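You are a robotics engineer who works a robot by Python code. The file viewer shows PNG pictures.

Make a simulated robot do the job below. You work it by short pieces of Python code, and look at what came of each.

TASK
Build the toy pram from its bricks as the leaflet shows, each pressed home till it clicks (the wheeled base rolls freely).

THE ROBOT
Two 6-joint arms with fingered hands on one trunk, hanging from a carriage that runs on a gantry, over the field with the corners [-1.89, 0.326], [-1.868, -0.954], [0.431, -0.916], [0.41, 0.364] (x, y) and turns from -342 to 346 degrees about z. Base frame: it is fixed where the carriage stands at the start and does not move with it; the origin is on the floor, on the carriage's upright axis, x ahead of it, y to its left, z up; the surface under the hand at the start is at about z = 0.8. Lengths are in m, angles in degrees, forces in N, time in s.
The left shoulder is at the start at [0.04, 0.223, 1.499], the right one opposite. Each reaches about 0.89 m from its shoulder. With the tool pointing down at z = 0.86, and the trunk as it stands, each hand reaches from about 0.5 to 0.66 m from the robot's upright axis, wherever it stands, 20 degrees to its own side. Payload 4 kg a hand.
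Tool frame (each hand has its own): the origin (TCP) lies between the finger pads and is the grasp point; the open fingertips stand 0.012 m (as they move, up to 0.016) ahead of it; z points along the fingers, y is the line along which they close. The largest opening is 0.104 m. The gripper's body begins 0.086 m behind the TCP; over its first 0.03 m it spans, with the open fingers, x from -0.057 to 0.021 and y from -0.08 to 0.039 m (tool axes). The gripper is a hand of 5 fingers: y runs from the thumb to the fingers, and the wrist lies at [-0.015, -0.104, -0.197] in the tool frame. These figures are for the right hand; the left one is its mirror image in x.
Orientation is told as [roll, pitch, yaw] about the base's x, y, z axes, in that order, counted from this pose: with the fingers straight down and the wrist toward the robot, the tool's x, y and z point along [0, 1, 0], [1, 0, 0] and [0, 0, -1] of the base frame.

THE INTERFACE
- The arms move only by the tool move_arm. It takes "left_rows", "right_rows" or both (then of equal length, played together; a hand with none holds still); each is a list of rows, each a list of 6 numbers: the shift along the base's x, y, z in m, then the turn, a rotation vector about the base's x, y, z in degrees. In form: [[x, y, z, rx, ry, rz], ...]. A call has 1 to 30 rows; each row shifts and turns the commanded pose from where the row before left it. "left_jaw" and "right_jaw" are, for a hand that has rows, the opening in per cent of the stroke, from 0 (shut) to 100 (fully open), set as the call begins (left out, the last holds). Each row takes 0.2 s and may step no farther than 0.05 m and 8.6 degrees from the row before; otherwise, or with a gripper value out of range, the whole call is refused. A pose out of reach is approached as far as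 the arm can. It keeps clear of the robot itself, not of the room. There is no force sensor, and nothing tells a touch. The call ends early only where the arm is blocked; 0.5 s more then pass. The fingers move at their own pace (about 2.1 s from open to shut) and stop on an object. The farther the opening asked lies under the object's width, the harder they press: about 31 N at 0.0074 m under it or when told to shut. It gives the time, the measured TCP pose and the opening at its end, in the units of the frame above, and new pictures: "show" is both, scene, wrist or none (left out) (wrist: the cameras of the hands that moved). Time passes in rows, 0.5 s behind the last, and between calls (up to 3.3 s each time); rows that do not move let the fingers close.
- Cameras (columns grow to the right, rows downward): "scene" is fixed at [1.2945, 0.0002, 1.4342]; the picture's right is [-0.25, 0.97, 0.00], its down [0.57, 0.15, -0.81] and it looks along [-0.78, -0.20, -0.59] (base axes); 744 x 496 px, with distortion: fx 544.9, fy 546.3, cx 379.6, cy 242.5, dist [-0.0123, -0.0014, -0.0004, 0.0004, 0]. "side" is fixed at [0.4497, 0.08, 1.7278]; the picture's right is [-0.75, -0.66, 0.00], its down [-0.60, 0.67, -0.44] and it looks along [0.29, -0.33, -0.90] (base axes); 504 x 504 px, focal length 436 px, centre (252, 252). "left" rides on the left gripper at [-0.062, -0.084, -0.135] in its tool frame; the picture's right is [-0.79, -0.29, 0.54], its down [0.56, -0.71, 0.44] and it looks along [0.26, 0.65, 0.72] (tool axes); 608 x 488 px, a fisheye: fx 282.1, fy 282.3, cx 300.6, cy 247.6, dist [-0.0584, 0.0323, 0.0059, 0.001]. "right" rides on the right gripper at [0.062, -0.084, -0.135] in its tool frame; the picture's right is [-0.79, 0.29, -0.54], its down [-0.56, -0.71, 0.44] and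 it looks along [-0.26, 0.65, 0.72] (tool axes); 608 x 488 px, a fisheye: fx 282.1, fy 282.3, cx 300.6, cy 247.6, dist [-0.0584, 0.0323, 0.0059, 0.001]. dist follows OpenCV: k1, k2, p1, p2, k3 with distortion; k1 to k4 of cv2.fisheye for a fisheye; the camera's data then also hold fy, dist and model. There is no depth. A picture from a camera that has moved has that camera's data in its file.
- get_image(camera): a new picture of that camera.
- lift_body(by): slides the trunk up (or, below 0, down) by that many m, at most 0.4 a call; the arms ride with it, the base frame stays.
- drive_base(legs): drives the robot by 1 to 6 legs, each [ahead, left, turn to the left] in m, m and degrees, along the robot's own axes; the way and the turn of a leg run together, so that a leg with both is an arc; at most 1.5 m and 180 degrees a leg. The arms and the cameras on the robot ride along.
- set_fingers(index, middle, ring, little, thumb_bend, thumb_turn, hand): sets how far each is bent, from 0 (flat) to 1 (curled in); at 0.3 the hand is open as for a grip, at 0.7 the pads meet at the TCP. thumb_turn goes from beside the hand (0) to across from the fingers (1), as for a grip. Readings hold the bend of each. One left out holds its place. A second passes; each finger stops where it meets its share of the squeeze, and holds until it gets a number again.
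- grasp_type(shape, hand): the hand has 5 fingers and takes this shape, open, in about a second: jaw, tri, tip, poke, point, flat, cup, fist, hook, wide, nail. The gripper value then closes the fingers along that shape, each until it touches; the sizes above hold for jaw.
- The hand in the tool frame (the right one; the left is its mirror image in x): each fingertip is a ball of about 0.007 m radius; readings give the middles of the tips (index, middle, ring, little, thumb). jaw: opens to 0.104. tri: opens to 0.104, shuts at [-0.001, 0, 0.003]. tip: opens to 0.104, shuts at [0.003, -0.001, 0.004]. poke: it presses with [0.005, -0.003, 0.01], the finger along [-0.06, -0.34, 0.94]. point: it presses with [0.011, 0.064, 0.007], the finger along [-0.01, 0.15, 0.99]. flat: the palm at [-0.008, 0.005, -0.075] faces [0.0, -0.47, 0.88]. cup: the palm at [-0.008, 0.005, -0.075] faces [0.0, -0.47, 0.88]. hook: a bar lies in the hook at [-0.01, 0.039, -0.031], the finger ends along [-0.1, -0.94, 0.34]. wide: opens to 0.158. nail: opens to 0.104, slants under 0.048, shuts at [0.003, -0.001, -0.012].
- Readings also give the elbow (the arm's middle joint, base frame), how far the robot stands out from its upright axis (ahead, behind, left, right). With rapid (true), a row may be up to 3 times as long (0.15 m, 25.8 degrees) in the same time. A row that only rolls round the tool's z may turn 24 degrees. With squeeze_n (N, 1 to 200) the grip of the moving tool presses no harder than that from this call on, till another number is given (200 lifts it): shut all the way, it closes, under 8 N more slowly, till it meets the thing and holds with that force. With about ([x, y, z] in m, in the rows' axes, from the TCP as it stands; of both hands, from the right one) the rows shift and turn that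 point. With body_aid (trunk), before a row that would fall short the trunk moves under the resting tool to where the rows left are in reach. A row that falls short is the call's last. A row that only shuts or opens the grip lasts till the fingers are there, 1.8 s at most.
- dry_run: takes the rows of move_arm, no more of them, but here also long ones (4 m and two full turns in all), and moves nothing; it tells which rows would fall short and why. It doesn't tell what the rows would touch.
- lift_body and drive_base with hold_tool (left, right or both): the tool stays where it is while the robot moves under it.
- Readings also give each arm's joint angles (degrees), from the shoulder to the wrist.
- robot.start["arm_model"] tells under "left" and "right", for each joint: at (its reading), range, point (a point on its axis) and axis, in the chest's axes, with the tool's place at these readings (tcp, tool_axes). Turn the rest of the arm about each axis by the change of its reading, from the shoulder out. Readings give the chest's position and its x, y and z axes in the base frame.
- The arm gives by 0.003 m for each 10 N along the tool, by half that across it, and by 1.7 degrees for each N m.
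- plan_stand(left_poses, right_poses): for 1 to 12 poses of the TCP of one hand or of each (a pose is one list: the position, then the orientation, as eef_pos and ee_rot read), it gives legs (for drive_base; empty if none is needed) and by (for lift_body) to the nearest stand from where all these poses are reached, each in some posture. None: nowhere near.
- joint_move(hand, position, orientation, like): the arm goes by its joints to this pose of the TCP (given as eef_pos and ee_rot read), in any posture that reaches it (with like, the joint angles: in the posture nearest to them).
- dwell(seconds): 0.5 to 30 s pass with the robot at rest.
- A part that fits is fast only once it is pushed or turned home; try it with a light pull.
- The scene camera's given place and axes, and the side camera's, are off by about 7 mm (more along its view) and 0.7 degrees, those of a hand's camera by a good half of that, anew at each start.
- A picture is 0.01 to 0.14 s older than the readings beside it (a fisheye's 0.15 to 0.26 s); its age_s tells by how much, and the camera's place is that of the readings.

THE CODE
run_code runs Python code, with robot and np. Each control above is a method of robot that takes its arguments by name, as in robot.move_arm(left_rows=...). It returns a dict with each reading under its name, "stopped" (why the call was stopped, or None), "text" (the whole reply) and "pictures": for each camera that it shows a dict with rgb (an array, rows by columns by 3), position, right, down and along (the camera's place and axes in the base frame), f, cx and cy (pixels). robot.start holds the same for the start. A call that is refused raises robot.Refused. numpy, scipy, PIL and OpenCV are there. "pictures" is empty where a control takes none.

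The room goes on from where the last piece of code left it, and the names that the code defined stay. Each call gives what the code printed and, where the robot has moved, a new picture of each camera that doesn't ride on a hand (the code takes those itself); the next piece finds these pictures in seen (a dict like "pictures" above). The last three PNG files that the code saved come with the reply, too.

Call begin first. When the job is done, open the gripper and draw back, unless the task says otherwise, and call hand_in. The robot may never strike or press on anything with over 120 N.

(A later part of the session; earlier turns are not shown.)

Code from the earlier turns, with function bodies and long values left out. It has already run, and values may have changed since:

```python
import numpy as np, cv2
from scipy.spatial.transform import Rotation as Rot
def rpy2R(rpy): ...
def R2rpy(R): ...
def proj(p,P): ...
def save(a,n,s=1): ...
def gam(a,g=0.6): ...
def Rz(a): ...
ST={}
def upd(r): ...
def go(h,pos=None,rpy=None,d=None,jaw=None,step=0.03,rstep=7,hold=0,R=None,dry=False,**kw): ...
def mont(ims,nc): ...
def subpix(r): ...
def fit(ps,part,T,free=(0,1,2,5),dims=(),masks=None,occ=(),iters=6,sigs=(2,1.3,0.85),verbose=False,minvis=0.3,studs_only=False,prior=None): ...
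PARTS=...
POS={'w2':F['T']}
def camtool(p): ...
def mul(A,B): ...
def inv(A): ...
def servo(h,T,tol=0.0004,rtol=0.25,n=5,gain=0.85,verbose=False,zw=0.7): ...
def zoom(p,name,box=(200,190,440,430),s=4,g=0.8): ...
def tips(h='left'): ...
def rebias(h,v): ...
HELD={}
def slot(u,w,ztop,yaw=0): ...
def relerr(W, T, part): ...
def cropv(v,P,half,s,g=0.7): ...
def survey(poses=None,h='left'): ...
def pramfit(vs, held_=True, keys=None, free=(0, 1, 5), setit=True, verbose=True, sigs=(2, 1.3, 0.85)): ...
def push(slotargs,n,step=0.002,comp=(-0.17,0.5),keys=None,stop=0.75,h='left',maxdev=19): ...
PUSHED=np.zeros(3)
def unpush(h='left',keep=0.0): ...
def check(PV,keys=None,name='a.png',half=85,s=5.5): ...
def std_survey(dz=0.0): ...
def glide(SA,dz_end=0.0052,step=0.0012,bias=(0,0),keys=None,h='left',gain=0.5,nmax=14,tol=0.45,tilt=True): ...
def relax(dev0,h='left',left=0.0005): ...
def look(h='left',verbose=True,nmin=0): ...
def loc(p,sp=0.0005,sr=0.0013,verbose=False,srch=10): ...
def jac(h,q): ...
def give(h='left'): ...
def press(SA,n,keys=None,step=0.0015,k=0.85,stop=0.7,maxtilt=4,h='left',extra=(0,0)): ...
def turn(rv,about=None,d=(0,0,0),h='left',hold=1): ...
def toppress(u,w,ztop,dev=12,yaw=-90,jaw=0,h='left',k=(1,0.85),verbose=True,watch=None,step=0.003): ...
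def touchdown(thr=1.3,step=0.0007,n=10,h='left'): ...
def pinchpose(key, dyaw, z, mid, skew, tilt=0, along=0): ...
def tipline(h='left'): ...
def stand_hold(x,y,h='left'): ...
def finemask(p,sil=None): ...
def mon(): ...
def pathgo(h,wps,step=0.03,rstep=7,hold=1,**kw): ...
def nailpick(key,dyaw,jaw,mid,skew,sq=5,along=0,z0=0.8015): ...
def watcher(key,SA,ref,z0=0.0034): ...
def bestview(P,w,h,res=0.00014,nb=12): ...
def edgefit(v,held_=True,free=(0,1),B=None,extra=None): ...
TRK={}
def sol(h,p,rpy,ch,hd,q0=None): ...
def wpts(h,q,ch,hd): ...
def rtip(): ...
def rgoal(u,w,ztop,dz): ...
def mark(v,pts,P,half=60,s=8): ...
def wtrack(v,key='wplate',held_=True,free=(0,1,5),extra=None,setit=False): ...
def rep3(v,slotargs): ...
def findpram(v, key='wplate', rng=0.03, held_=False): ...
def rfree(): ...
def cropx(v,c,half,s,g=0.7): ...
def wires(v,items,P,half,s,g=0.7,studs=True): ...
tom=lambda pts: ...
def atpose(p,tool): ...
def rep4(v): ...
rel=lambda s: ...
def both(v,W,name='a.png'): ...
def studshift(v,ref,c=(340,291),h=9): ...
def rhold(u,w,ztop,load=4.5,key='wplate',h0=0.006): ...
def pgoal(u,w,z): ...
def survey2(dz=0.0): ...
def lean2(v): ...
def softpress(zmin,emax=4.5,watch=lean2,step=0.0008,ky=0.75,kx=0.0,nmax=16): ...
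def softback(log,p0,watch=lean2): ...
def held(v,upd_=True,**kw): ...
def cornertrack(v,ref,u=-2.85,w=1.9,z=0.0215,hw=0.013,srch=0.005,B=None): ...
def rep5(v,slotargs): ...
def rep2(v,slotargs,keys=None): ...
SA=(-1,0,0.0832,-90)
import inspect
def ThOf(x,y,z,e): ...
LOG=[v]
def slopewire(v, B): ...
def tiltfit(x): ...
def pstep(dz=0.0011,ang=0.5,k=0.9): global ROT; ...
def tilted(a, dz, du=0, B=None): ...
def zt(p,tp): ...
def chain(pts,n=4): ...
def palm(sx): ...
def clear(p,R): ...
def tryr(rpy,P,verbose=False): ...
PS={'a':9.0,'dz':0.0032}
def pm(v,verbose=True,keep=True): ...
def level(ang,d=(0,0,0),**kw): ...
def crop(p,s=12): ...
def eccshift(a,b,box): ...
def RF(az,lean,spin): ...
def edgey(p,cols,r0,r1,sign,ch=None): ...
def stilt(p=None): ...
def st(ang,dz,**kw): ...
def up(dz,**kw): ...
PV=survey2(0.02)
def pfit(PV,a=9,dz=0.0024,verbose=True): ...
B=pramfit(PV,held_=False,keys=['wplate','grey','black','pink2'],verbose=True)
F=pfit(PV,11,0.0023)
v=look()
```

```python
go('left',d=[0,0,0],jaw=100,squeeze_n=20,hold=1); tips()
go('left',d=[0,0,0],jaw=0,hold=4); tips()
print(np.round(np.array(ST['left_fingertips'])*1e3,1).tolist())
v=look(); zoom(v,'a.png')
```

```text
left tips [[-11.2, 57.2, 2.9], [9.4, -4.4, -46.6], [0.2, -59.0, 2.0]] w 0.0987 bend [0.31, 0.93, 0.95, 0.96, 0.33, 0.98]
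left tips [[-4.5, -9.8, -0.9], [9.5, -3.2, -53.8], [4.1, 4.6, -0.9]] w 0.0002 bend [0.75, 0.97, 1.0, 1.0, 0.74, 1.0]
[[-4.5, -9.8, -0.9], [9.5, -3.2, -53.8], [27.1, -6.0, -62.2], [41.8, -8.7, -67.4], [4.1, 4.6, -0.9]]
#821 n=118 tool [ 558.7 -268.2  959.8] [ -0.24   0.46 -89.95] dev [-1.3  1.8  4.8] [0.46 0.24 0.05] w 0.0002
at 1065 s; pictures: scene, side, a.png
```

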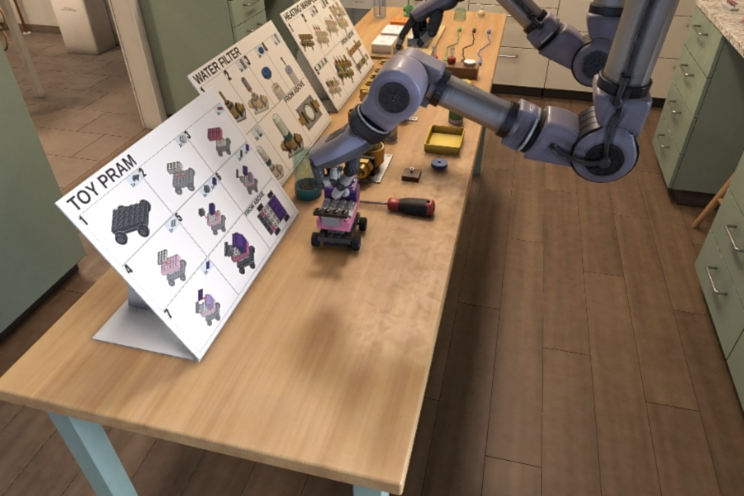

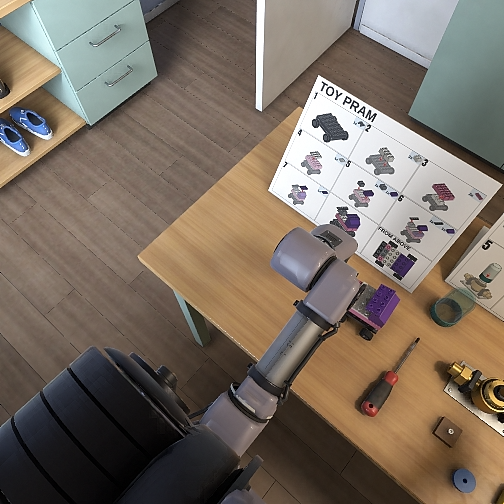

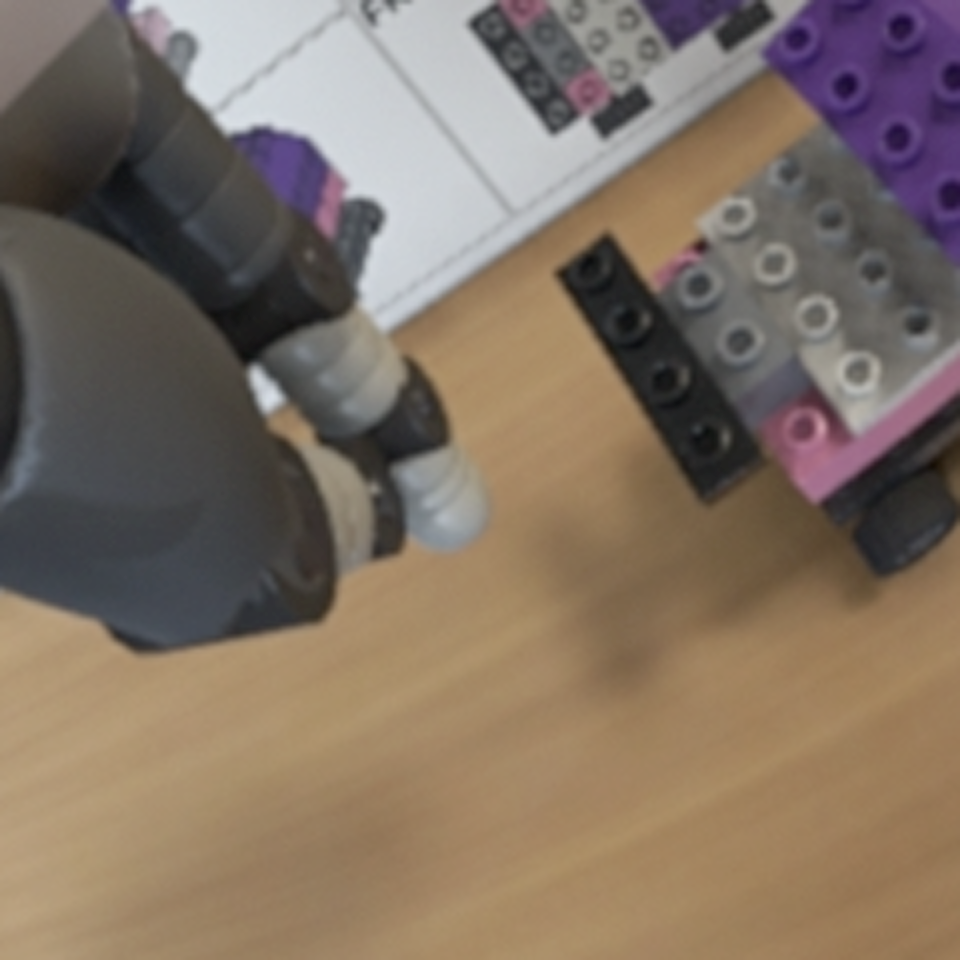

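```python
go('left',d=[0,0,0],jaw=100,hold=1)
upd(robot.grasp_type(shape='tri',hand='left')); tips()
go('left',[0.56,-0.27,0.955],rpy=[0,0,-118],rstep=7)
go('left',d=[0,0,0],jaw=0,squeeze_n=10,hold=4); tips()
print(np.round(np.array(ST['left_fingertips'])*1e3,1).tolist())
v=look(); rebias('left',v); q=camtool(v['raw']); a=zoom(v,None,box=(240,250,340,350),s=8).copy()
for t in v['raw']['tips'][[0,1,4]]:
    u=proj(q,t)[0]; rr=282*0.007/np.linalg.norm(t-np.array(q['position'])); cv2.circle(a,(int((u[0]-240+0.5)*8),int((u[1]-250+0.5)*8)),int(rr*8),(255,0,0),1)
save(a,'a.png')
```

```text
left tips [[-11.2, 55.1, 4.4], [10.2, 54.7, 3.5], [-0.8, -58.2, 1.3]] w 0.096 bend [0.32, 0.34, 0.95, 0.96, 0.33, 0.98]
left tips [[-10.1, 49.4, 5.8], [9.6, 1.4, 3.0], [-2.2, 2.6, 0.1]] w 0.0208 bend [0.36, 0.72, 0.97, 0.98, 0.75, 1.0]
[[-10.1, 49.4, 5.8], [9.6, 1.4, 3.0], [25.8, -7.2, -58.3], [41.6, -10.4, -64.1], [-2.2, 2.6, 0.1]]
#822 n=83 tool [ 560.3 -269.5  960. ] [  -0.21    0.31 -118.16] dev [0.3 0.5 5. ] [ 0.38  0.04 -0.16] w 0.0208
at 1075 s; pictures: scene, side, a.png
```

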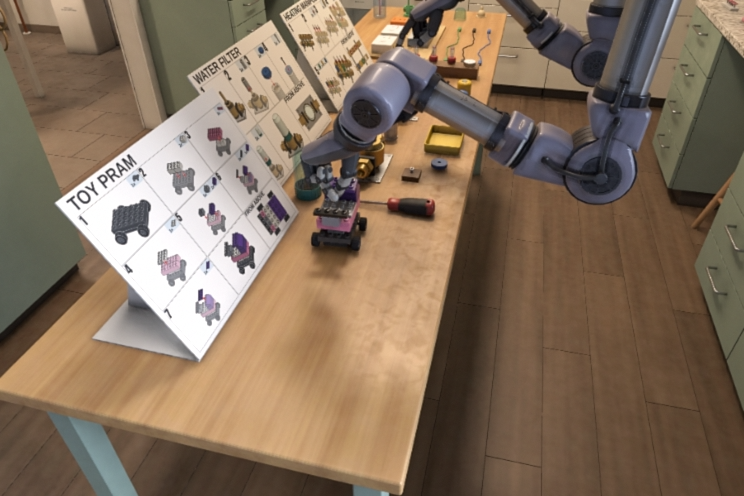

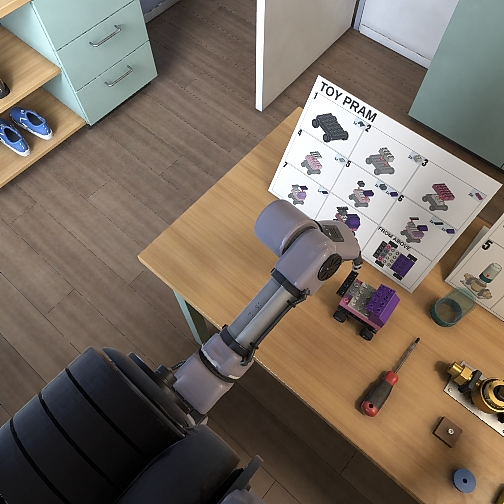

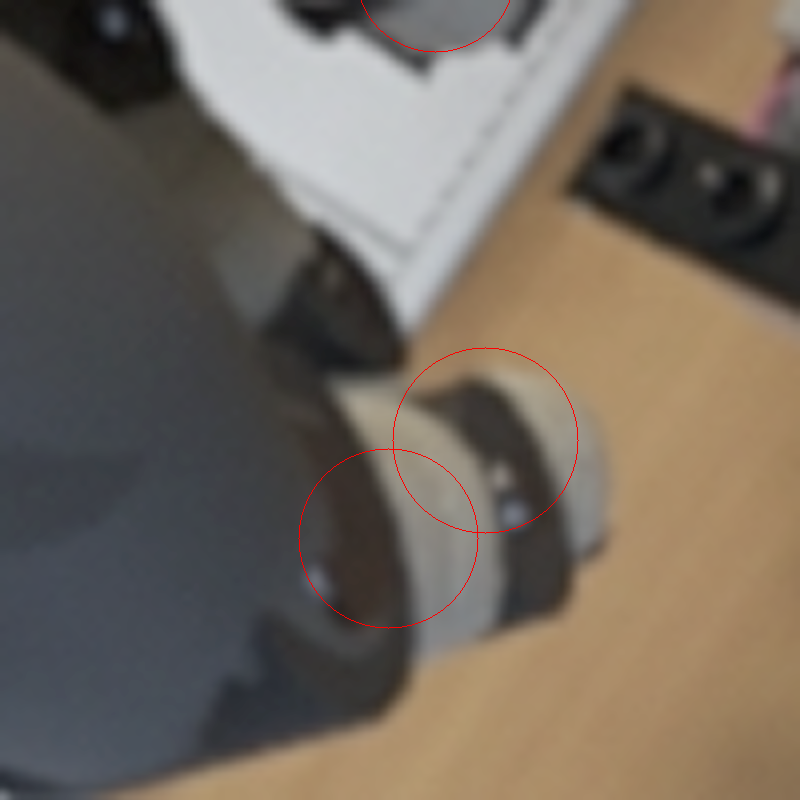

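```python
go('left',d=[0,0,0],jaw=40,squeeze_n=25,hold=1); tips()
go('left',d=[0,0,0],jaw=4,hold=3); tips()
print(np.round(np.array(ST['left_fingertips'])*1e3,1).tolist())
def tippic(v,name='a.png'):
    q=camtool(v['raw']); a=zoom(v,None,box=(240,250,340,350),s=8).copy()
    for t in v['raw']['tips'][[0,1,4]]:
        u=proj(q,t)[0]; rr=282*0.007/np.linalg.norm(t-np.array(q['position'])); cv2.circle(a,(int((u[0]-240+0.5)*8),int((u[1]-250+0.5)*8)),int(rr*8),(255,0,0),1)
    if name: save(a,name)
    return a
v=look(); tippic(v);
```

```text
left tips [[-8.6, 28.2, 3.8], [10.0, 28.1, 4.2], [0.2, -28.3, 2.7]] w 0.0376 bend [0.54, 0.54, 0.95, 0.96, 0.55, 1.0]
left tips [[-6.3, 9.4, 4.0], [10.0, 9.6, 3.8], [0.3, -9.8, 3.2]] w 0.0029 bend [0.67, 0.68, 0.95, 0.96, 0.69, 1.0]
[[-6.3, 9.4, 4.0], [10.0, 9.6, 3.8], [26.3, -6.4, -55.5], [41.3, -9.6, -61.4], [0.3, -9.8, 3.2]]
#823 n=83 tool [ 560.3 -269.4  960. ] [  -0.21    0.32 -118.16] dev [0. 0. 0.] [ 0.01  0.   -0.  ] w 0.0029
at 1080 s; pictures: scene, side, a.png
```

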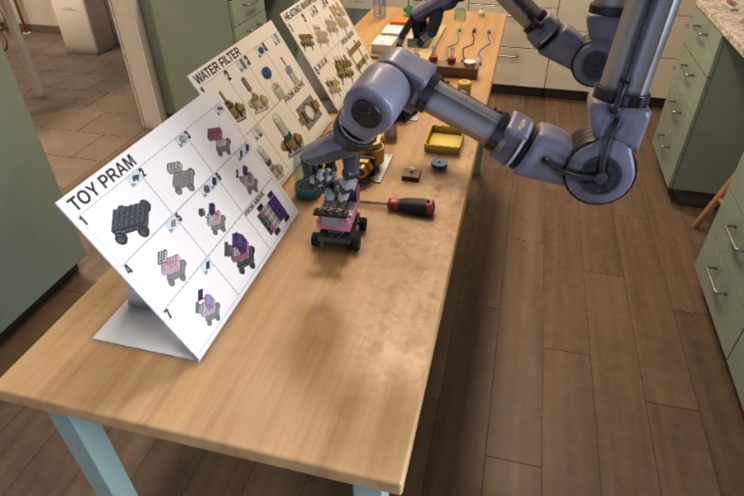

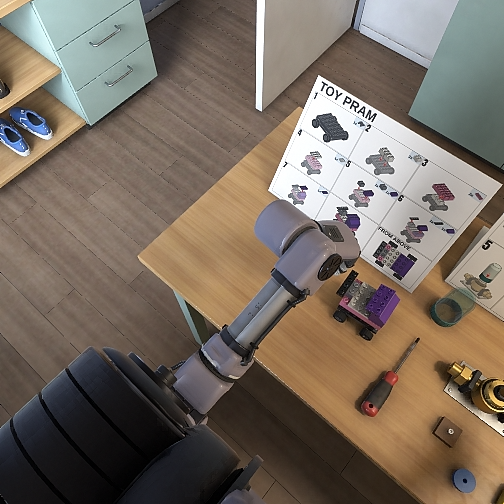

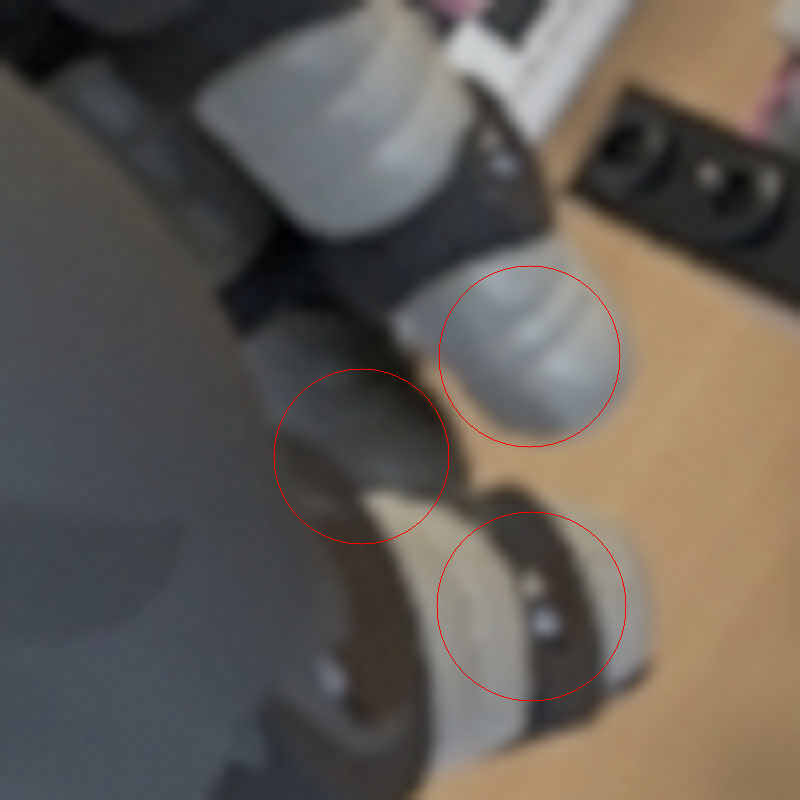

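```python
go('left',d=[0,0,0],jaw=0,hold=3); tips()
print(np.round(np.array(ST['left_fingertips'])*1e3,1).tolist())
v=look(); tippic(v);
```

```text
left tips [[-6.2, 5.1, 5.1], [9.7, 2.2, 3.1], [1.3, -1.8, 2.0]] w 0.0 bend [0.7, 0.72, 1.0, 1.0, 0.7, 1.0]
[[-6.2, 5.1, 5.1], [9.7, 2.2, 3.1], [27.6, -6.1, -61.9], [42.2, -9.5, -67.3], [1.3, -1.8, 2.0]]
#824 n=83 tool [ 560.2 -269.4  960. ] [  -0.21    0.31 -118.15] dev [-0.  0.  0.] [-0. -0.  0.] w 0.0
at 1082 s; pictures: scene, side, a.png
```

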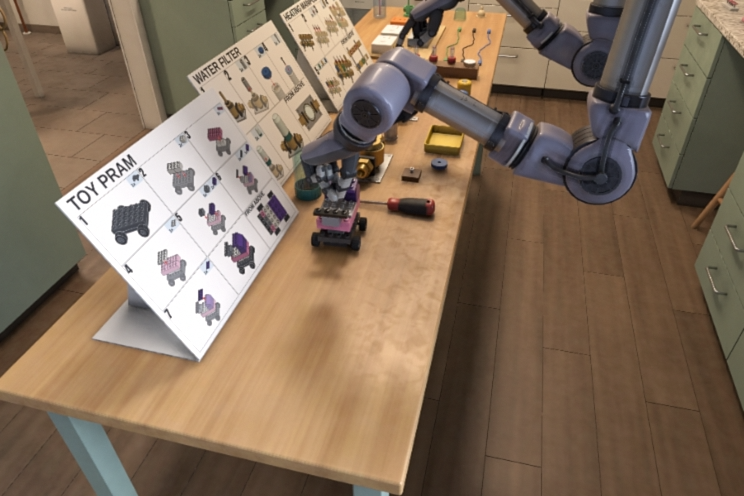

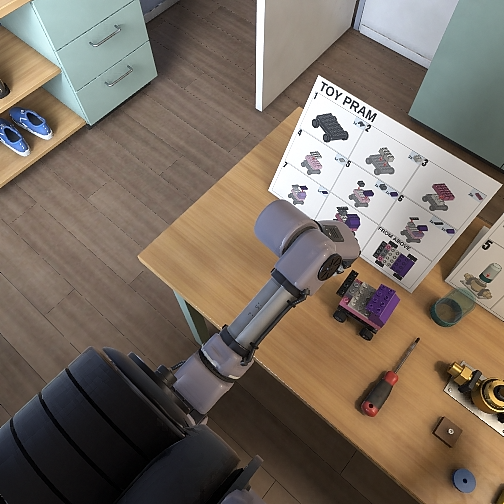

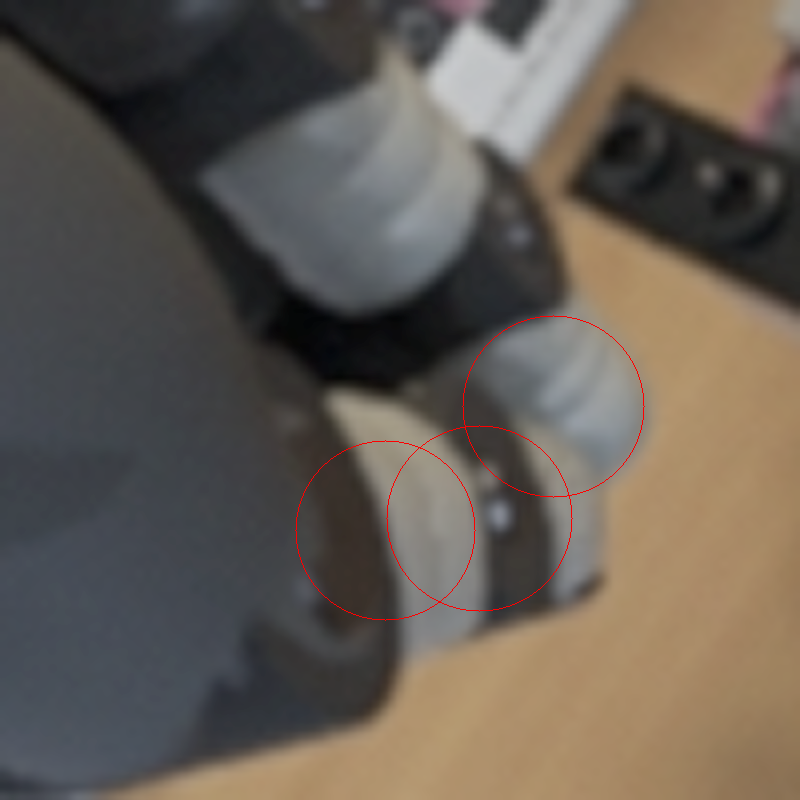

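```python
TI=np.array(ST['left_fingertips']); cm=(TI[0]+TI[1])/2
RP=rpy2R([0,0,-175]); 
# lean so that index and middle tips are nearly level
best=min(((abs((Rot.from_rotvec([a,0,0],degrees=True).as_matrix()@RP@(TI[0]-TI[1]))[2]+0.0005),a) for a in np.arange(-12,12,0.5))); print(best)
RP=Rot.from_rotvec([best[1],0,0],degrees=True).as_matrix()@RP; print(R2rpy(RP),((TI[[0,1,4]]-cm)@RP.T*1e3).round(1))
def pgoal(h,du=0.0004,w=0): return mul(POS['base'],(np.array([-1.5*.016+du,w*.016,0.0768+PS['dz']+0.0106+0.007+h]),np.eye(3)))[0]-RP@cm
g_=pgoal(0.02); go('left',g_,R=RP,dry=True)
go('left',g_+[0,0,0.004],R=RP,step=0.02,rstep=6,hold=1); v=look(); rebias('left',v)
TRK['B']=POS['base']; d,r,row,tl=pm(v); POS['base']=TRK['B']
go('left',pgoal(0.008),R=RP,step=0.006,hold=1); v=servo('left',(pgoal(0.008),RP),n=2,tol=0.0007,rtol=0.7); d,r,row,tl=pm(v); LOG=[v]
print(give(),((v['raw']['tips'][[0,1,4]]@v['tool'][1].T+v['tool'][0]-TRK['B'][0])@TRK['B'][1]*1e3).round(1))
save(wires(v,[(PARTS['pplate'],PS['W'],(0,255,0))],slot(-1,0,0.08,0)[0],70,7),'b.png'); save(gam(v['rgb'],0.8),'a.png')
```

```text
(np.float64(3.1308156649724733e-06), np.float64(5.5))
[  -5.47919845    0.4786263  -175.02290312] [[-2.1  7.9 -0.2]
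 [ 2.1 -7.9  0.2]
 [ 5.4  0.7  2.2]]
every row is in reach
left fingertips at the last pose, as now bent (base frame): [[0.444, -0.298, 0.946], [0.448, -0.313, 0.946], [0.458, -0.336, 1.01], [0.462, -0.351, 1.014], [0.45, -0.303, 0.948]]
#825 n=33 tool [ 449.4 -305.   954.6] [  -4.96    0.34 -174.95] dev [-0.5 -0.7 -0.4] [-0.53  0.09  0.07] w 0.0
#825 rel [-0.27  0.02  0.6 ] row 2.32 tilt [-0.3 12.4 -0.1] | tool [-4.5  0.2 41.4] dev [-0.5 -0.7 -0.4] | inhand [ 3.74 -5.41 40.79] [-12.73  -5.25  89.67] | pram [-0.   0.4] 0.0 [[-5.9, 6.0, 4.4], [0.0, 0.3, 1.8]]
servo 1 left over [ 0.01  0.3  -0.01] [-0.22  0.08 -0.16] dev [-0.6 -0.9  0.3] n 31
#827 rel [-0.27 -0.03 -0.04] row 1.57 tilt [-0.5 11.6  0.2] | tool [-3.7  1.3 25.8] dev [-0.6 -0.9  0.3] | inhand [ 3.85 -4.42 25.77] [-12.19  -6.21  90.  ] | pram [-0.3 -0.3] 0.0 [[-5.9, 6.0, 4.4], [0.0, 0.3, 1.8]]
(array([-0.16377796, -0.76465325,  1.        ]), np.float64(0.5150835065020682)) [[-25.7   7.6 105.2]
 [-21.8  -8.1 104.9]
 [-19.9   1.5 107.2]]
at 1091 s; pictures: scene, side, b.png, a.png
```

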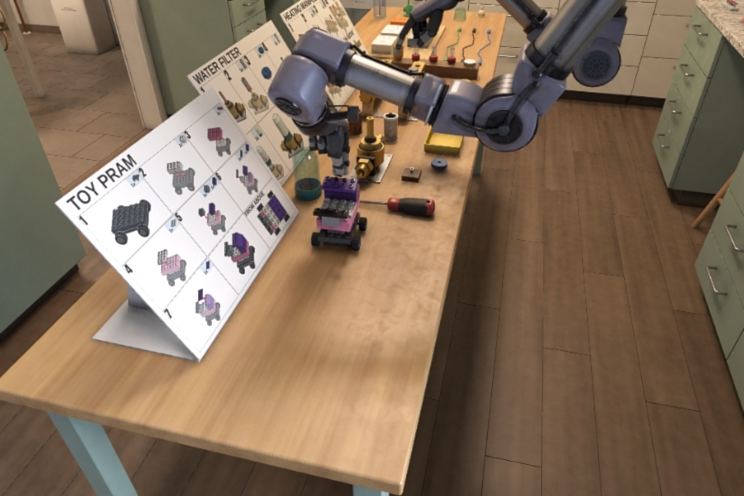

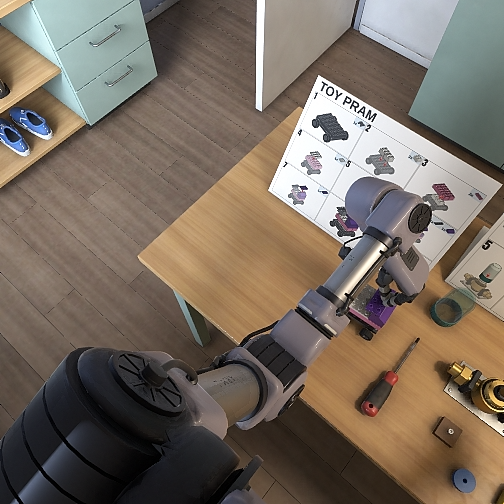

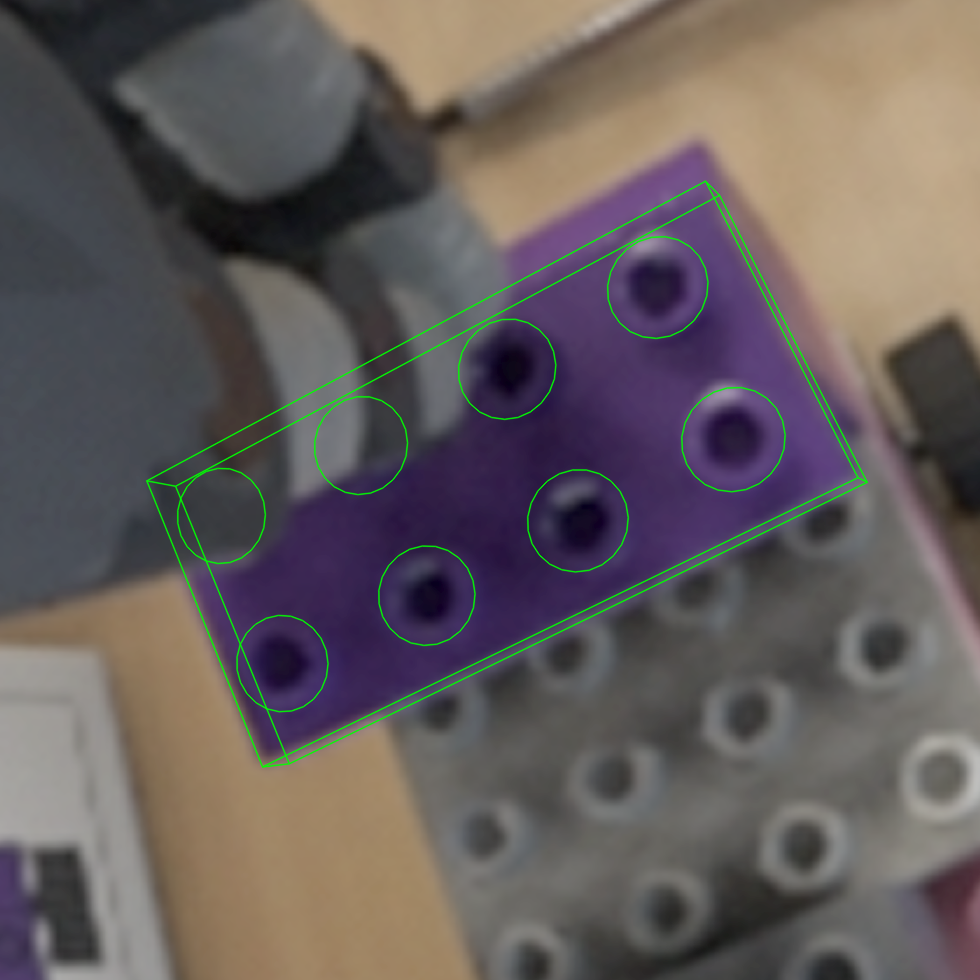

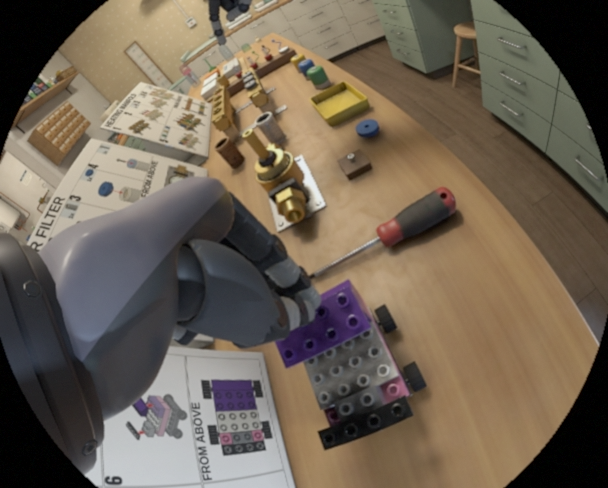

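```python
PS['dz']=0.0022; POS['base']=TRK['B']
RP=Rz(-6)@RP; T_=(pgoal(0.0055,du=-0.0002),RP); go('left',T_[0]-v['dev']*1e-3,R=RP,step=0.004,rstep=3,hold=1); v=servo('left',T_,n=2,tol=0.0006,rtol=0.7); LOG=[v]
def tp(v): return ((v['raw']['tips'][[0,1,4]]@v['tool'][1].T+v['tool'][0]-TRK['B'][0])@TRK['B'][1]*1e3).round(1).tolist()
def pm2(v):
    d,r,row,tl=pm(v,verbose=False); e=v['dev']-D0
    print(f"#{v['id']} n{v['n']} rel",d.round(1),'row',round(row,2),'tilt',r.round(1),'give',e.round(1),'pram',((TRK['B'][0]-POS['base'][0])*1e3)[:2].round(1),'tips',tp(v)); return d,r,row,e
D0=v['dev'].copy(); pm2(v); PUSHED[:]=0; e=np.zeros(3); gv=give()[0]
for i in range(8):
    dd=np.array([0,0,-0.0012]) if e[2]<1.0 else -0.0012*np.array([0.6*gv[0],0.85*gv[1],1])
    if e[2]>=1.0: PUSHED[:]+=dd
    go('left',d=dd,hold=1); v=look(verbose=False); LOG.append(v); d,r,row,e=pm2(v)
    if e[2]>3 or r[1]>15: break
save(np.hstack([zoom(x,None,box=(255,255,385,385),s=5) for x in (LOG[0],LOG[-3],LOG[-1])]),'a.png')
```

```text
servo 2 left over [-0.67 -0.92 -0.64] [-0.03  0.05 -0.08] dev [ 0.6 -0.1  0. ] n 33
#830 n33 rel [-0.4  0.4  4.1] row 6.63 tilt [ 2.2 18.2  0.7] give [0. 0. 0.] pram [-0.2 -0. ] tips [[-24.8, 8.7, 103.1], [-22.6, -7.2, 103.0], [-19.8, 2.1, 105.2]]
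#831 n32 rel [-0.2  0.7  5.4] row 8.0 tilt [ 1.8 19.3  0.8] give [ 0.2 -0.9 -0. ] pram [ 0.5 -0.1] tips [[-25.4, 8.0, 101.9], [-23.2, -8.0, 101.7], [-20.3, 1.3, 104.0]]
Traceback (most recent call last):
  File "code200", line 13, in <module>
    save(np.hstack([zoom(x,None,box=(255,255,385,385),s=5) for x in (LOG[0],LOG[-3],LOG[-1])]),'a.png')
                                                                            ~~~^^^^
IndexError: list index out of range
at 1101 s; pictures: scene, side
```

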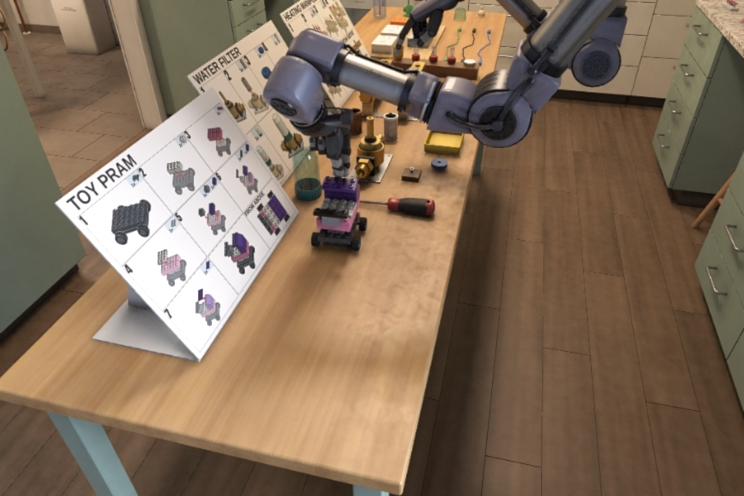

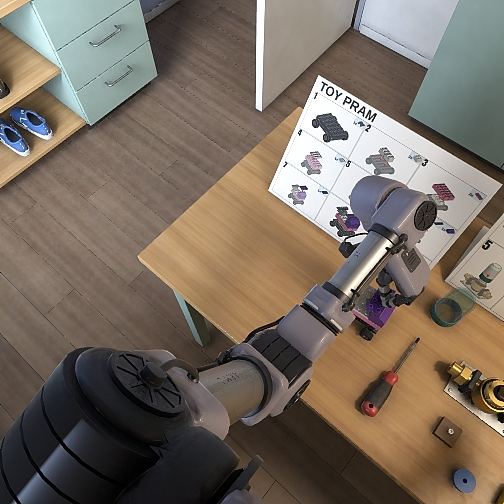

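```python
def pm(v,verbose=True,keep=True):
    B=wtrack(v,'wplate',free=(0,1)); TRK['B']=B; Tslot=mul(B,mul(inv(POS['base']),slot(*SA)))
    T=tilted(PS['a'],PS['dz'],B=B); m=cv2.erode(finemask(v['raw']).astype(np.uint8),np.ones((5,5),np.uint8))
    for it in range(2):
        F=fit([v],PARTS['pplate'],T,free=(0,1,2,3,4,5),masks=[m],prior=(0.0004,0.0004,0.003,0.02,0.3,0.01),sigs=(2,1.3,0.85),minvis=0.1,iters=6)
        W=F['T']; d,r=relerr(W,Tslot,PARTS['pplate']); a=r[1]; row=d[2]+8*np.sin(np.radians(a)); T=tilted(a,row*1e-3,B=B)
    if keep: PS.update(a=a,dz=row*1e-3,W=W); HELD['Th']=mul(inv(v['tool']),W)
    PS['m']=m; tl=B[1].T@(v['tool'][0]-Tslot[0])*1e3
    return d,r,row,tl
PS.update(a=11.3,dz=0.0023)
for x in LOG: HELD['Th']=mul(inv(x['tool']),tilted(PS['a'],PS['dz'])); pm2(x)
a=zoom(v,None,box=(255,255,385,385),s=7); mm=cv2.resize(PS['m'][255:385,255:385],None,fx=7,fy=7,interpolation=cv2.INTER_NEAREST); b=a.copy(); b[mm==0]=b[mm==0]//2
save(b,'a.png'); save(wires(v,[(PARTS['pplate'],tilted(11.3,0.0023),(0,255,0))],slot(-1,0,0.08,0)[0],70,7),'b.png')
```

```text
#830 n33 rel [-0.9  0.3  5. ] row 8.19 tilt [ 0.7 23.7  0. ] give [0. 0. 0.] pram [-0.1  0. ] tips [[-25.0, 8.7, 103.1], [-22.8, -7.3, 103.0], [-19.9, 2.0, 105.2]]
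#831 n32 rel [-0.1  0.5  6.7] row 9.39 tilt [-0.1 19.9  0.1] give [ 0.2 -0.9 -0. ] pram [ 0.5 -0.1] tips [[-25.4, 8.0, 101.9], [-23.2, -8.0, 101.7], [-20.4, 1.3, 104.0]]
at 1101 s; pictures: a.png, b.png
```

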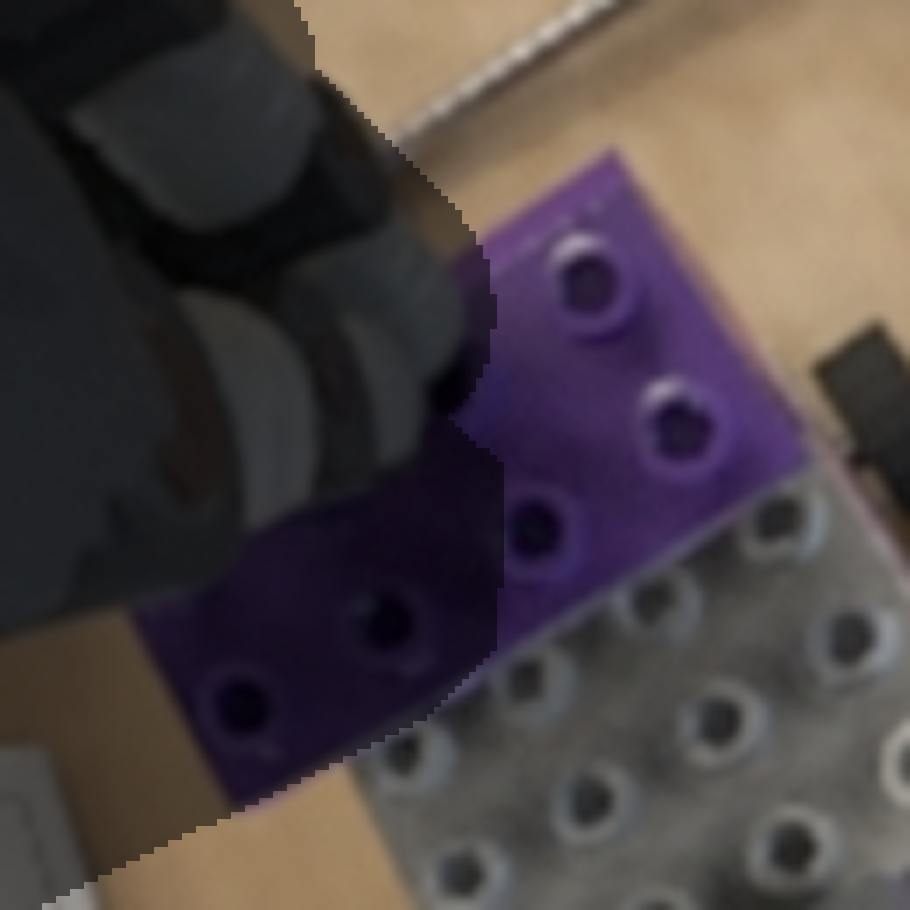

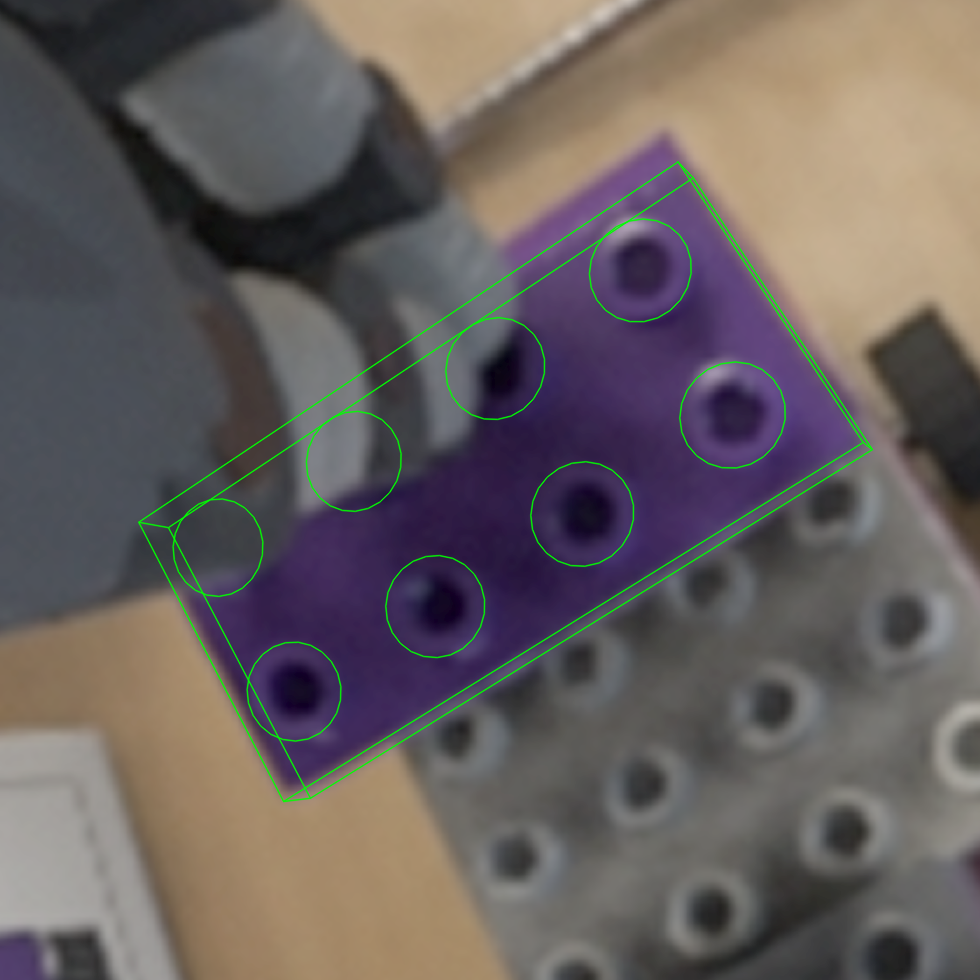

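```python
from scipy.optimize import least_squares
HO=np.array([[-0.024,-0.008,0.0044],[-0.024,0.008,0.0044],[-0.008,0.008,0.0044],[0.008,0.008,0.0044],[0.024,0.008,0.0044]])
def holes(v,T):
    g=cv2.GaussianBlur(np.log(v['rgb'].astype(np.float32).sum(2)+30),(0,0),0.5); uv=proj(v,HO@T[1].T+T[0]); out=[]
    resp=cv2.GaussianBlur(g,(0,0),4.5)-cv2.GaussianBlur(g,(0,0),2.3)
    for u in uv:
        x0,y0=int(round(u[0]))-4,int(round(u[1]))-4; s_,mx=subpix(resp[y0:y0+9,x0:x0+9]); out.append(u if s_ is None else s_+[x0,y0])
    return np.array(out),uv
def pm(v,verbose=False,keep=True):
    B=wtrack(v,'wplate',free=(0,1)); TRK['B']=B; ob,uv=holes(v,tilted(PS['a'],PS['dz'],B=B)); ob=ob-PS.get('off',0)
    f=lambda p:(proj(v,(lambda T:HO@T[1].T+T[0])(tilted(p[0],p[1]*1e-3,B=B)))-ob).ravel()
    s=least_squares(f,[PS['a'],PS['dz']*1e3]); a,row=s.x
    if keep: PS.update(a=a,dz=row*1e-3,W=tilted(a,row*1e-3,B=B)); HELD['Th']=mul(inv(v['tool']),PS['W'])
    return np.array([s.fun.std()]),np.array([0,a,0]),row,None
PS.update(a=11.3,dz=0.0023); offs=[]
for x in LOG:
    HELD['Th']=mul(inv(x['tool']),tilted(11.3,0.0023)); B=wtrack(x,'wplate',free=(0,1)); ob,uv=holes(x,tilted(11.3,0.0023,B=B)); offs.append(ob-uv); print((ob-uv).round(2).tolist())
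PS['off']=np.mean(offs,0); e=v['dev']-D0
for i in range(7):
    dd=np.array([0,0,-0.0012]) if e[2]<1.0 else -0.0012*np.array([0.6*gv[0],0.85*gv[1],1])
    if e[2]>=1.0: PUSHED[:]+=dd
    go('left',d=dd,hold=1); v=look(verbose=False); LOG.append(v); d,r,row,e=pm2(v)
    if e[2]>3 or r[1]>16: break
save(np.hstack([zoom(x,None,box=(255,255,385,385),s=5) for x in (LOG[0],LOG[-2],LOG[-1])]),'a.png')
```

```text
[[0.04, -0.08], [0.53, 0.13], [0.73, 1.06], [0.64, 0.45], [0.05, 0.8]]
[[0.43, -0.78], [0.71, -0.41], [1.21, -0.05], [1.36, 0.2], [0.68, 0.16]]
#832 n32 rel [0.2] row 1.71 tilt [0.  9.8 0. ] give [-0.2 -1.   0.1] pram [ 0.  -0.1] tips [[-25.4, 7.9, 100.9], [-23.1, -8.1, 100.7], [-20.3, 1.2, 102.9]]
#833 n32 rel [0.3] row 1.69 tilt [ 0. 10.  0.] give [ 0.1 -1.1  0.6] pram [ 0.1 -0.3] tips [[-25.1, 7.9, 100.1], [-22.9, -8.0, 100.0], [-20.1, 1.2, 102.2]]
#834 n32 rel [0.2] row 1.62 tilt [ 0.  11.5  0. ] give [-0.1 -1.2  0.9] pram [-0.1 -0.4] tips [[-25.1, 7.9, 99.3], [-21.3, -8.6, 100.2], [-20.0, 1.2, 101.3]]
#835 n32 rel [0.3] row 0.84 tilt [0.  9.2 0. ] give [-0.4 -1.1  2. ] pram [-0.1 -0.4] tips [[-25.3, 8.0, 99.2], [-21.6, -8.4, 100.1], [-20.3, 1.3, 101.3]]
#836 n32 rel [0.3] row 0.89 tilt [0.  9.6 0. ] give [-0.8 -1.8  2.9] pram [-0.  -0.3] tips [[-24.2, 8.4, 98.0], [-22.0, -8.4, 99.8], [-19.9, 1.5, 101.3]]
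#837 n32 rel [0.2] row 3.08 tilt [ 0. 11.  0.] give [-0.8 -2.9  3.7] pram [ 0.9 -0. ] tips [[-25.1, 7.9, 97.6], [-22.9, -8.8, 99.4], [-20.8, 1.1, 100.9]]
at 1117 s; pictures: scene, side, a.png
```

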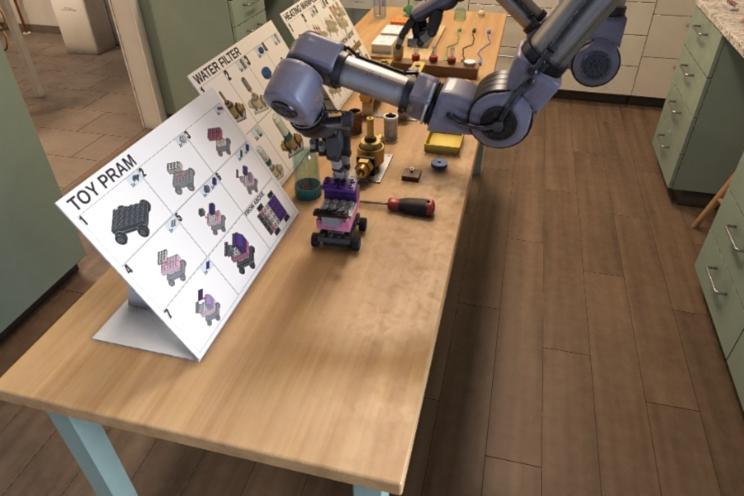

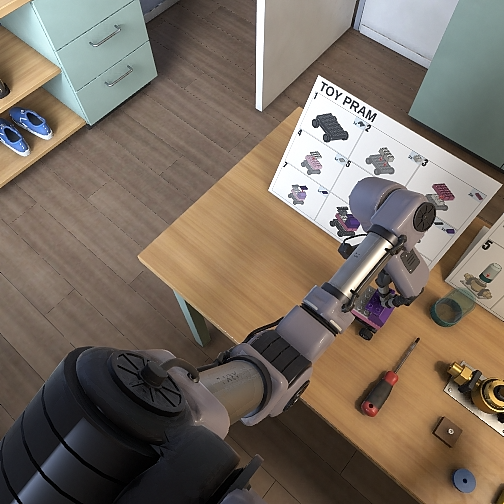

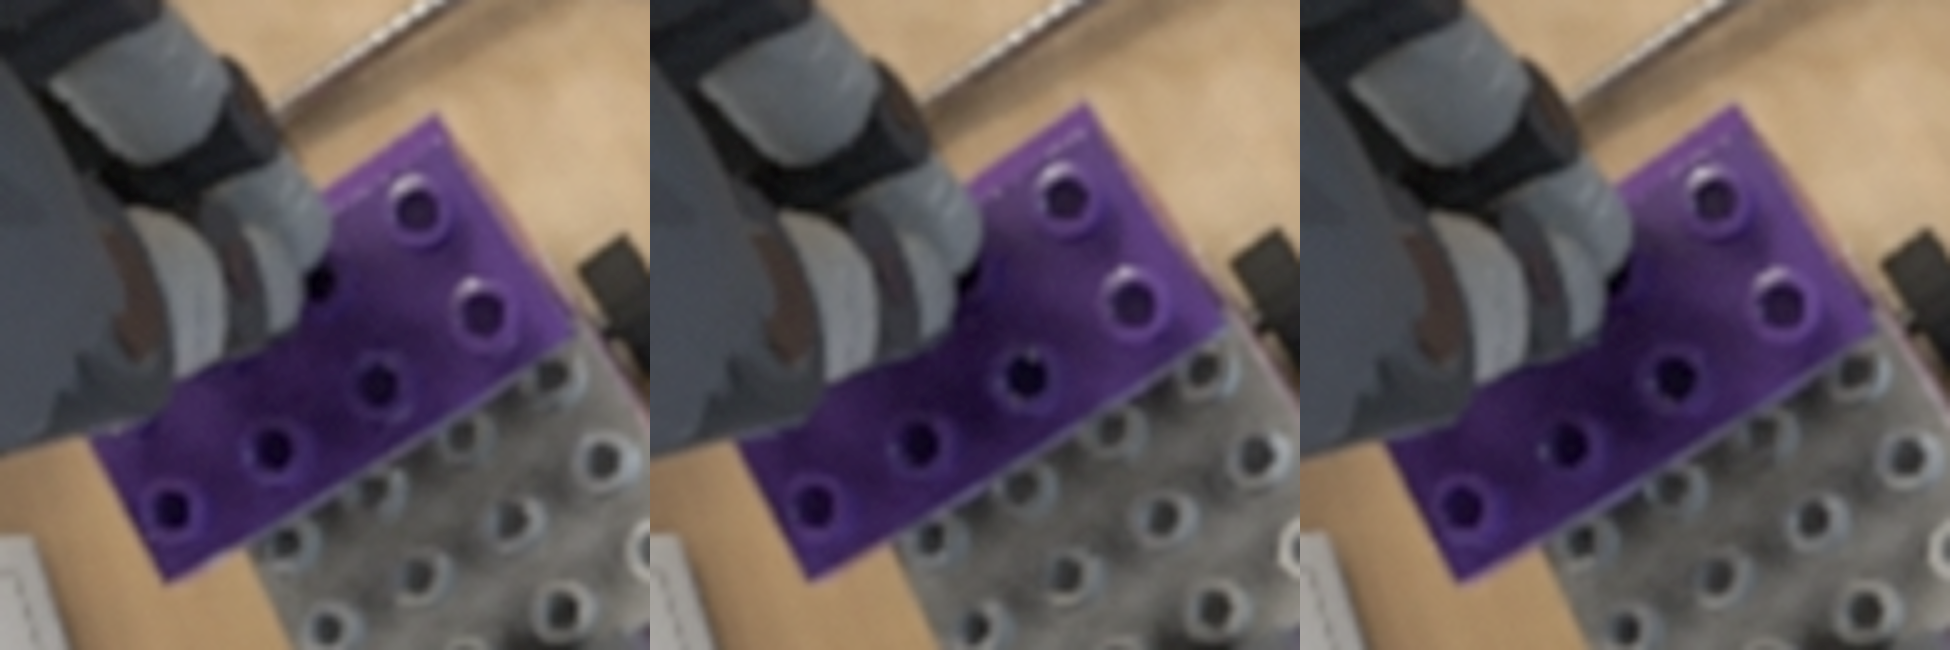

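```python
for i in range(5):
    dd=-0.0013*np.array([0.7*gv[0],0.9*gv[1],1]); PUSHED[:]+=dd
    go('left',d=dd,hold=1); v=look(verbose=False); LOG.append(v); d,r,row,e=pm2(v)
    t=np.array(tp(v))
    if e[2]>8.5 or r[1]>15 or abs(t[:2,0].mean()+23.7)>3: break
save(np.hstack([zoom(x,None,box=(255,255,385,385),s=5) for x in (LOG[-4],LOG[-2],LOG[-1])]),'a.png')
```

```text
#838 n32 rel [0.1] row 1.8 tilt [0.  8.2 0. ] give [-0.1 -3.1  3.9] pram [2.6 0.4] tips [[-26.8, 7.1, 97.5], [-22.8, -9.6, 98.1], [-21.6, 1.4, 99.7]]
#839 n32 rel [0.2] row 0.77 tilt [0.  4.9 0. ] give [-0.5 -4.   4.8] pram [2.9 0.3] tips [[-27.2, 7.3, 97.1], [-23.9, -8.1, 99.0], [-22.1, 1.5, 99.3]]
#840 n32 rel [0.4] row -0.59 tilt [0.  0.1 0. ] give [-0.5 -4.4  5. ] pram [4.2 0.4] tips [[-28.3, 7.9, 96.1], [-24.9, -7.6, 98.0], [-23.1, 2.1, 98.3]]
#841 n32 rel [0.6] row -1.26 tilt [ 0.  -3.1  0. ] give [-0.6 -4.8  5.8] pram [5.1 0.4] tips [[-27.1, 8.5, 94.6], [-24.4, -7.8, 97.0], [-24.2, 1.7, 96.6]]
#842 n32 rel [0.6] row -1.36 tilt [ 0.  -2.9  0. ] give [-0.9 -5.5  6.8] pram [4.9 0.3] tips [[-27.1, 8.8, 94.3], [-24.3, -7.5, 96.7], [-24.2, 2.0, 96.3]]
at 1124 s; pictures: scene, side, a.png
```

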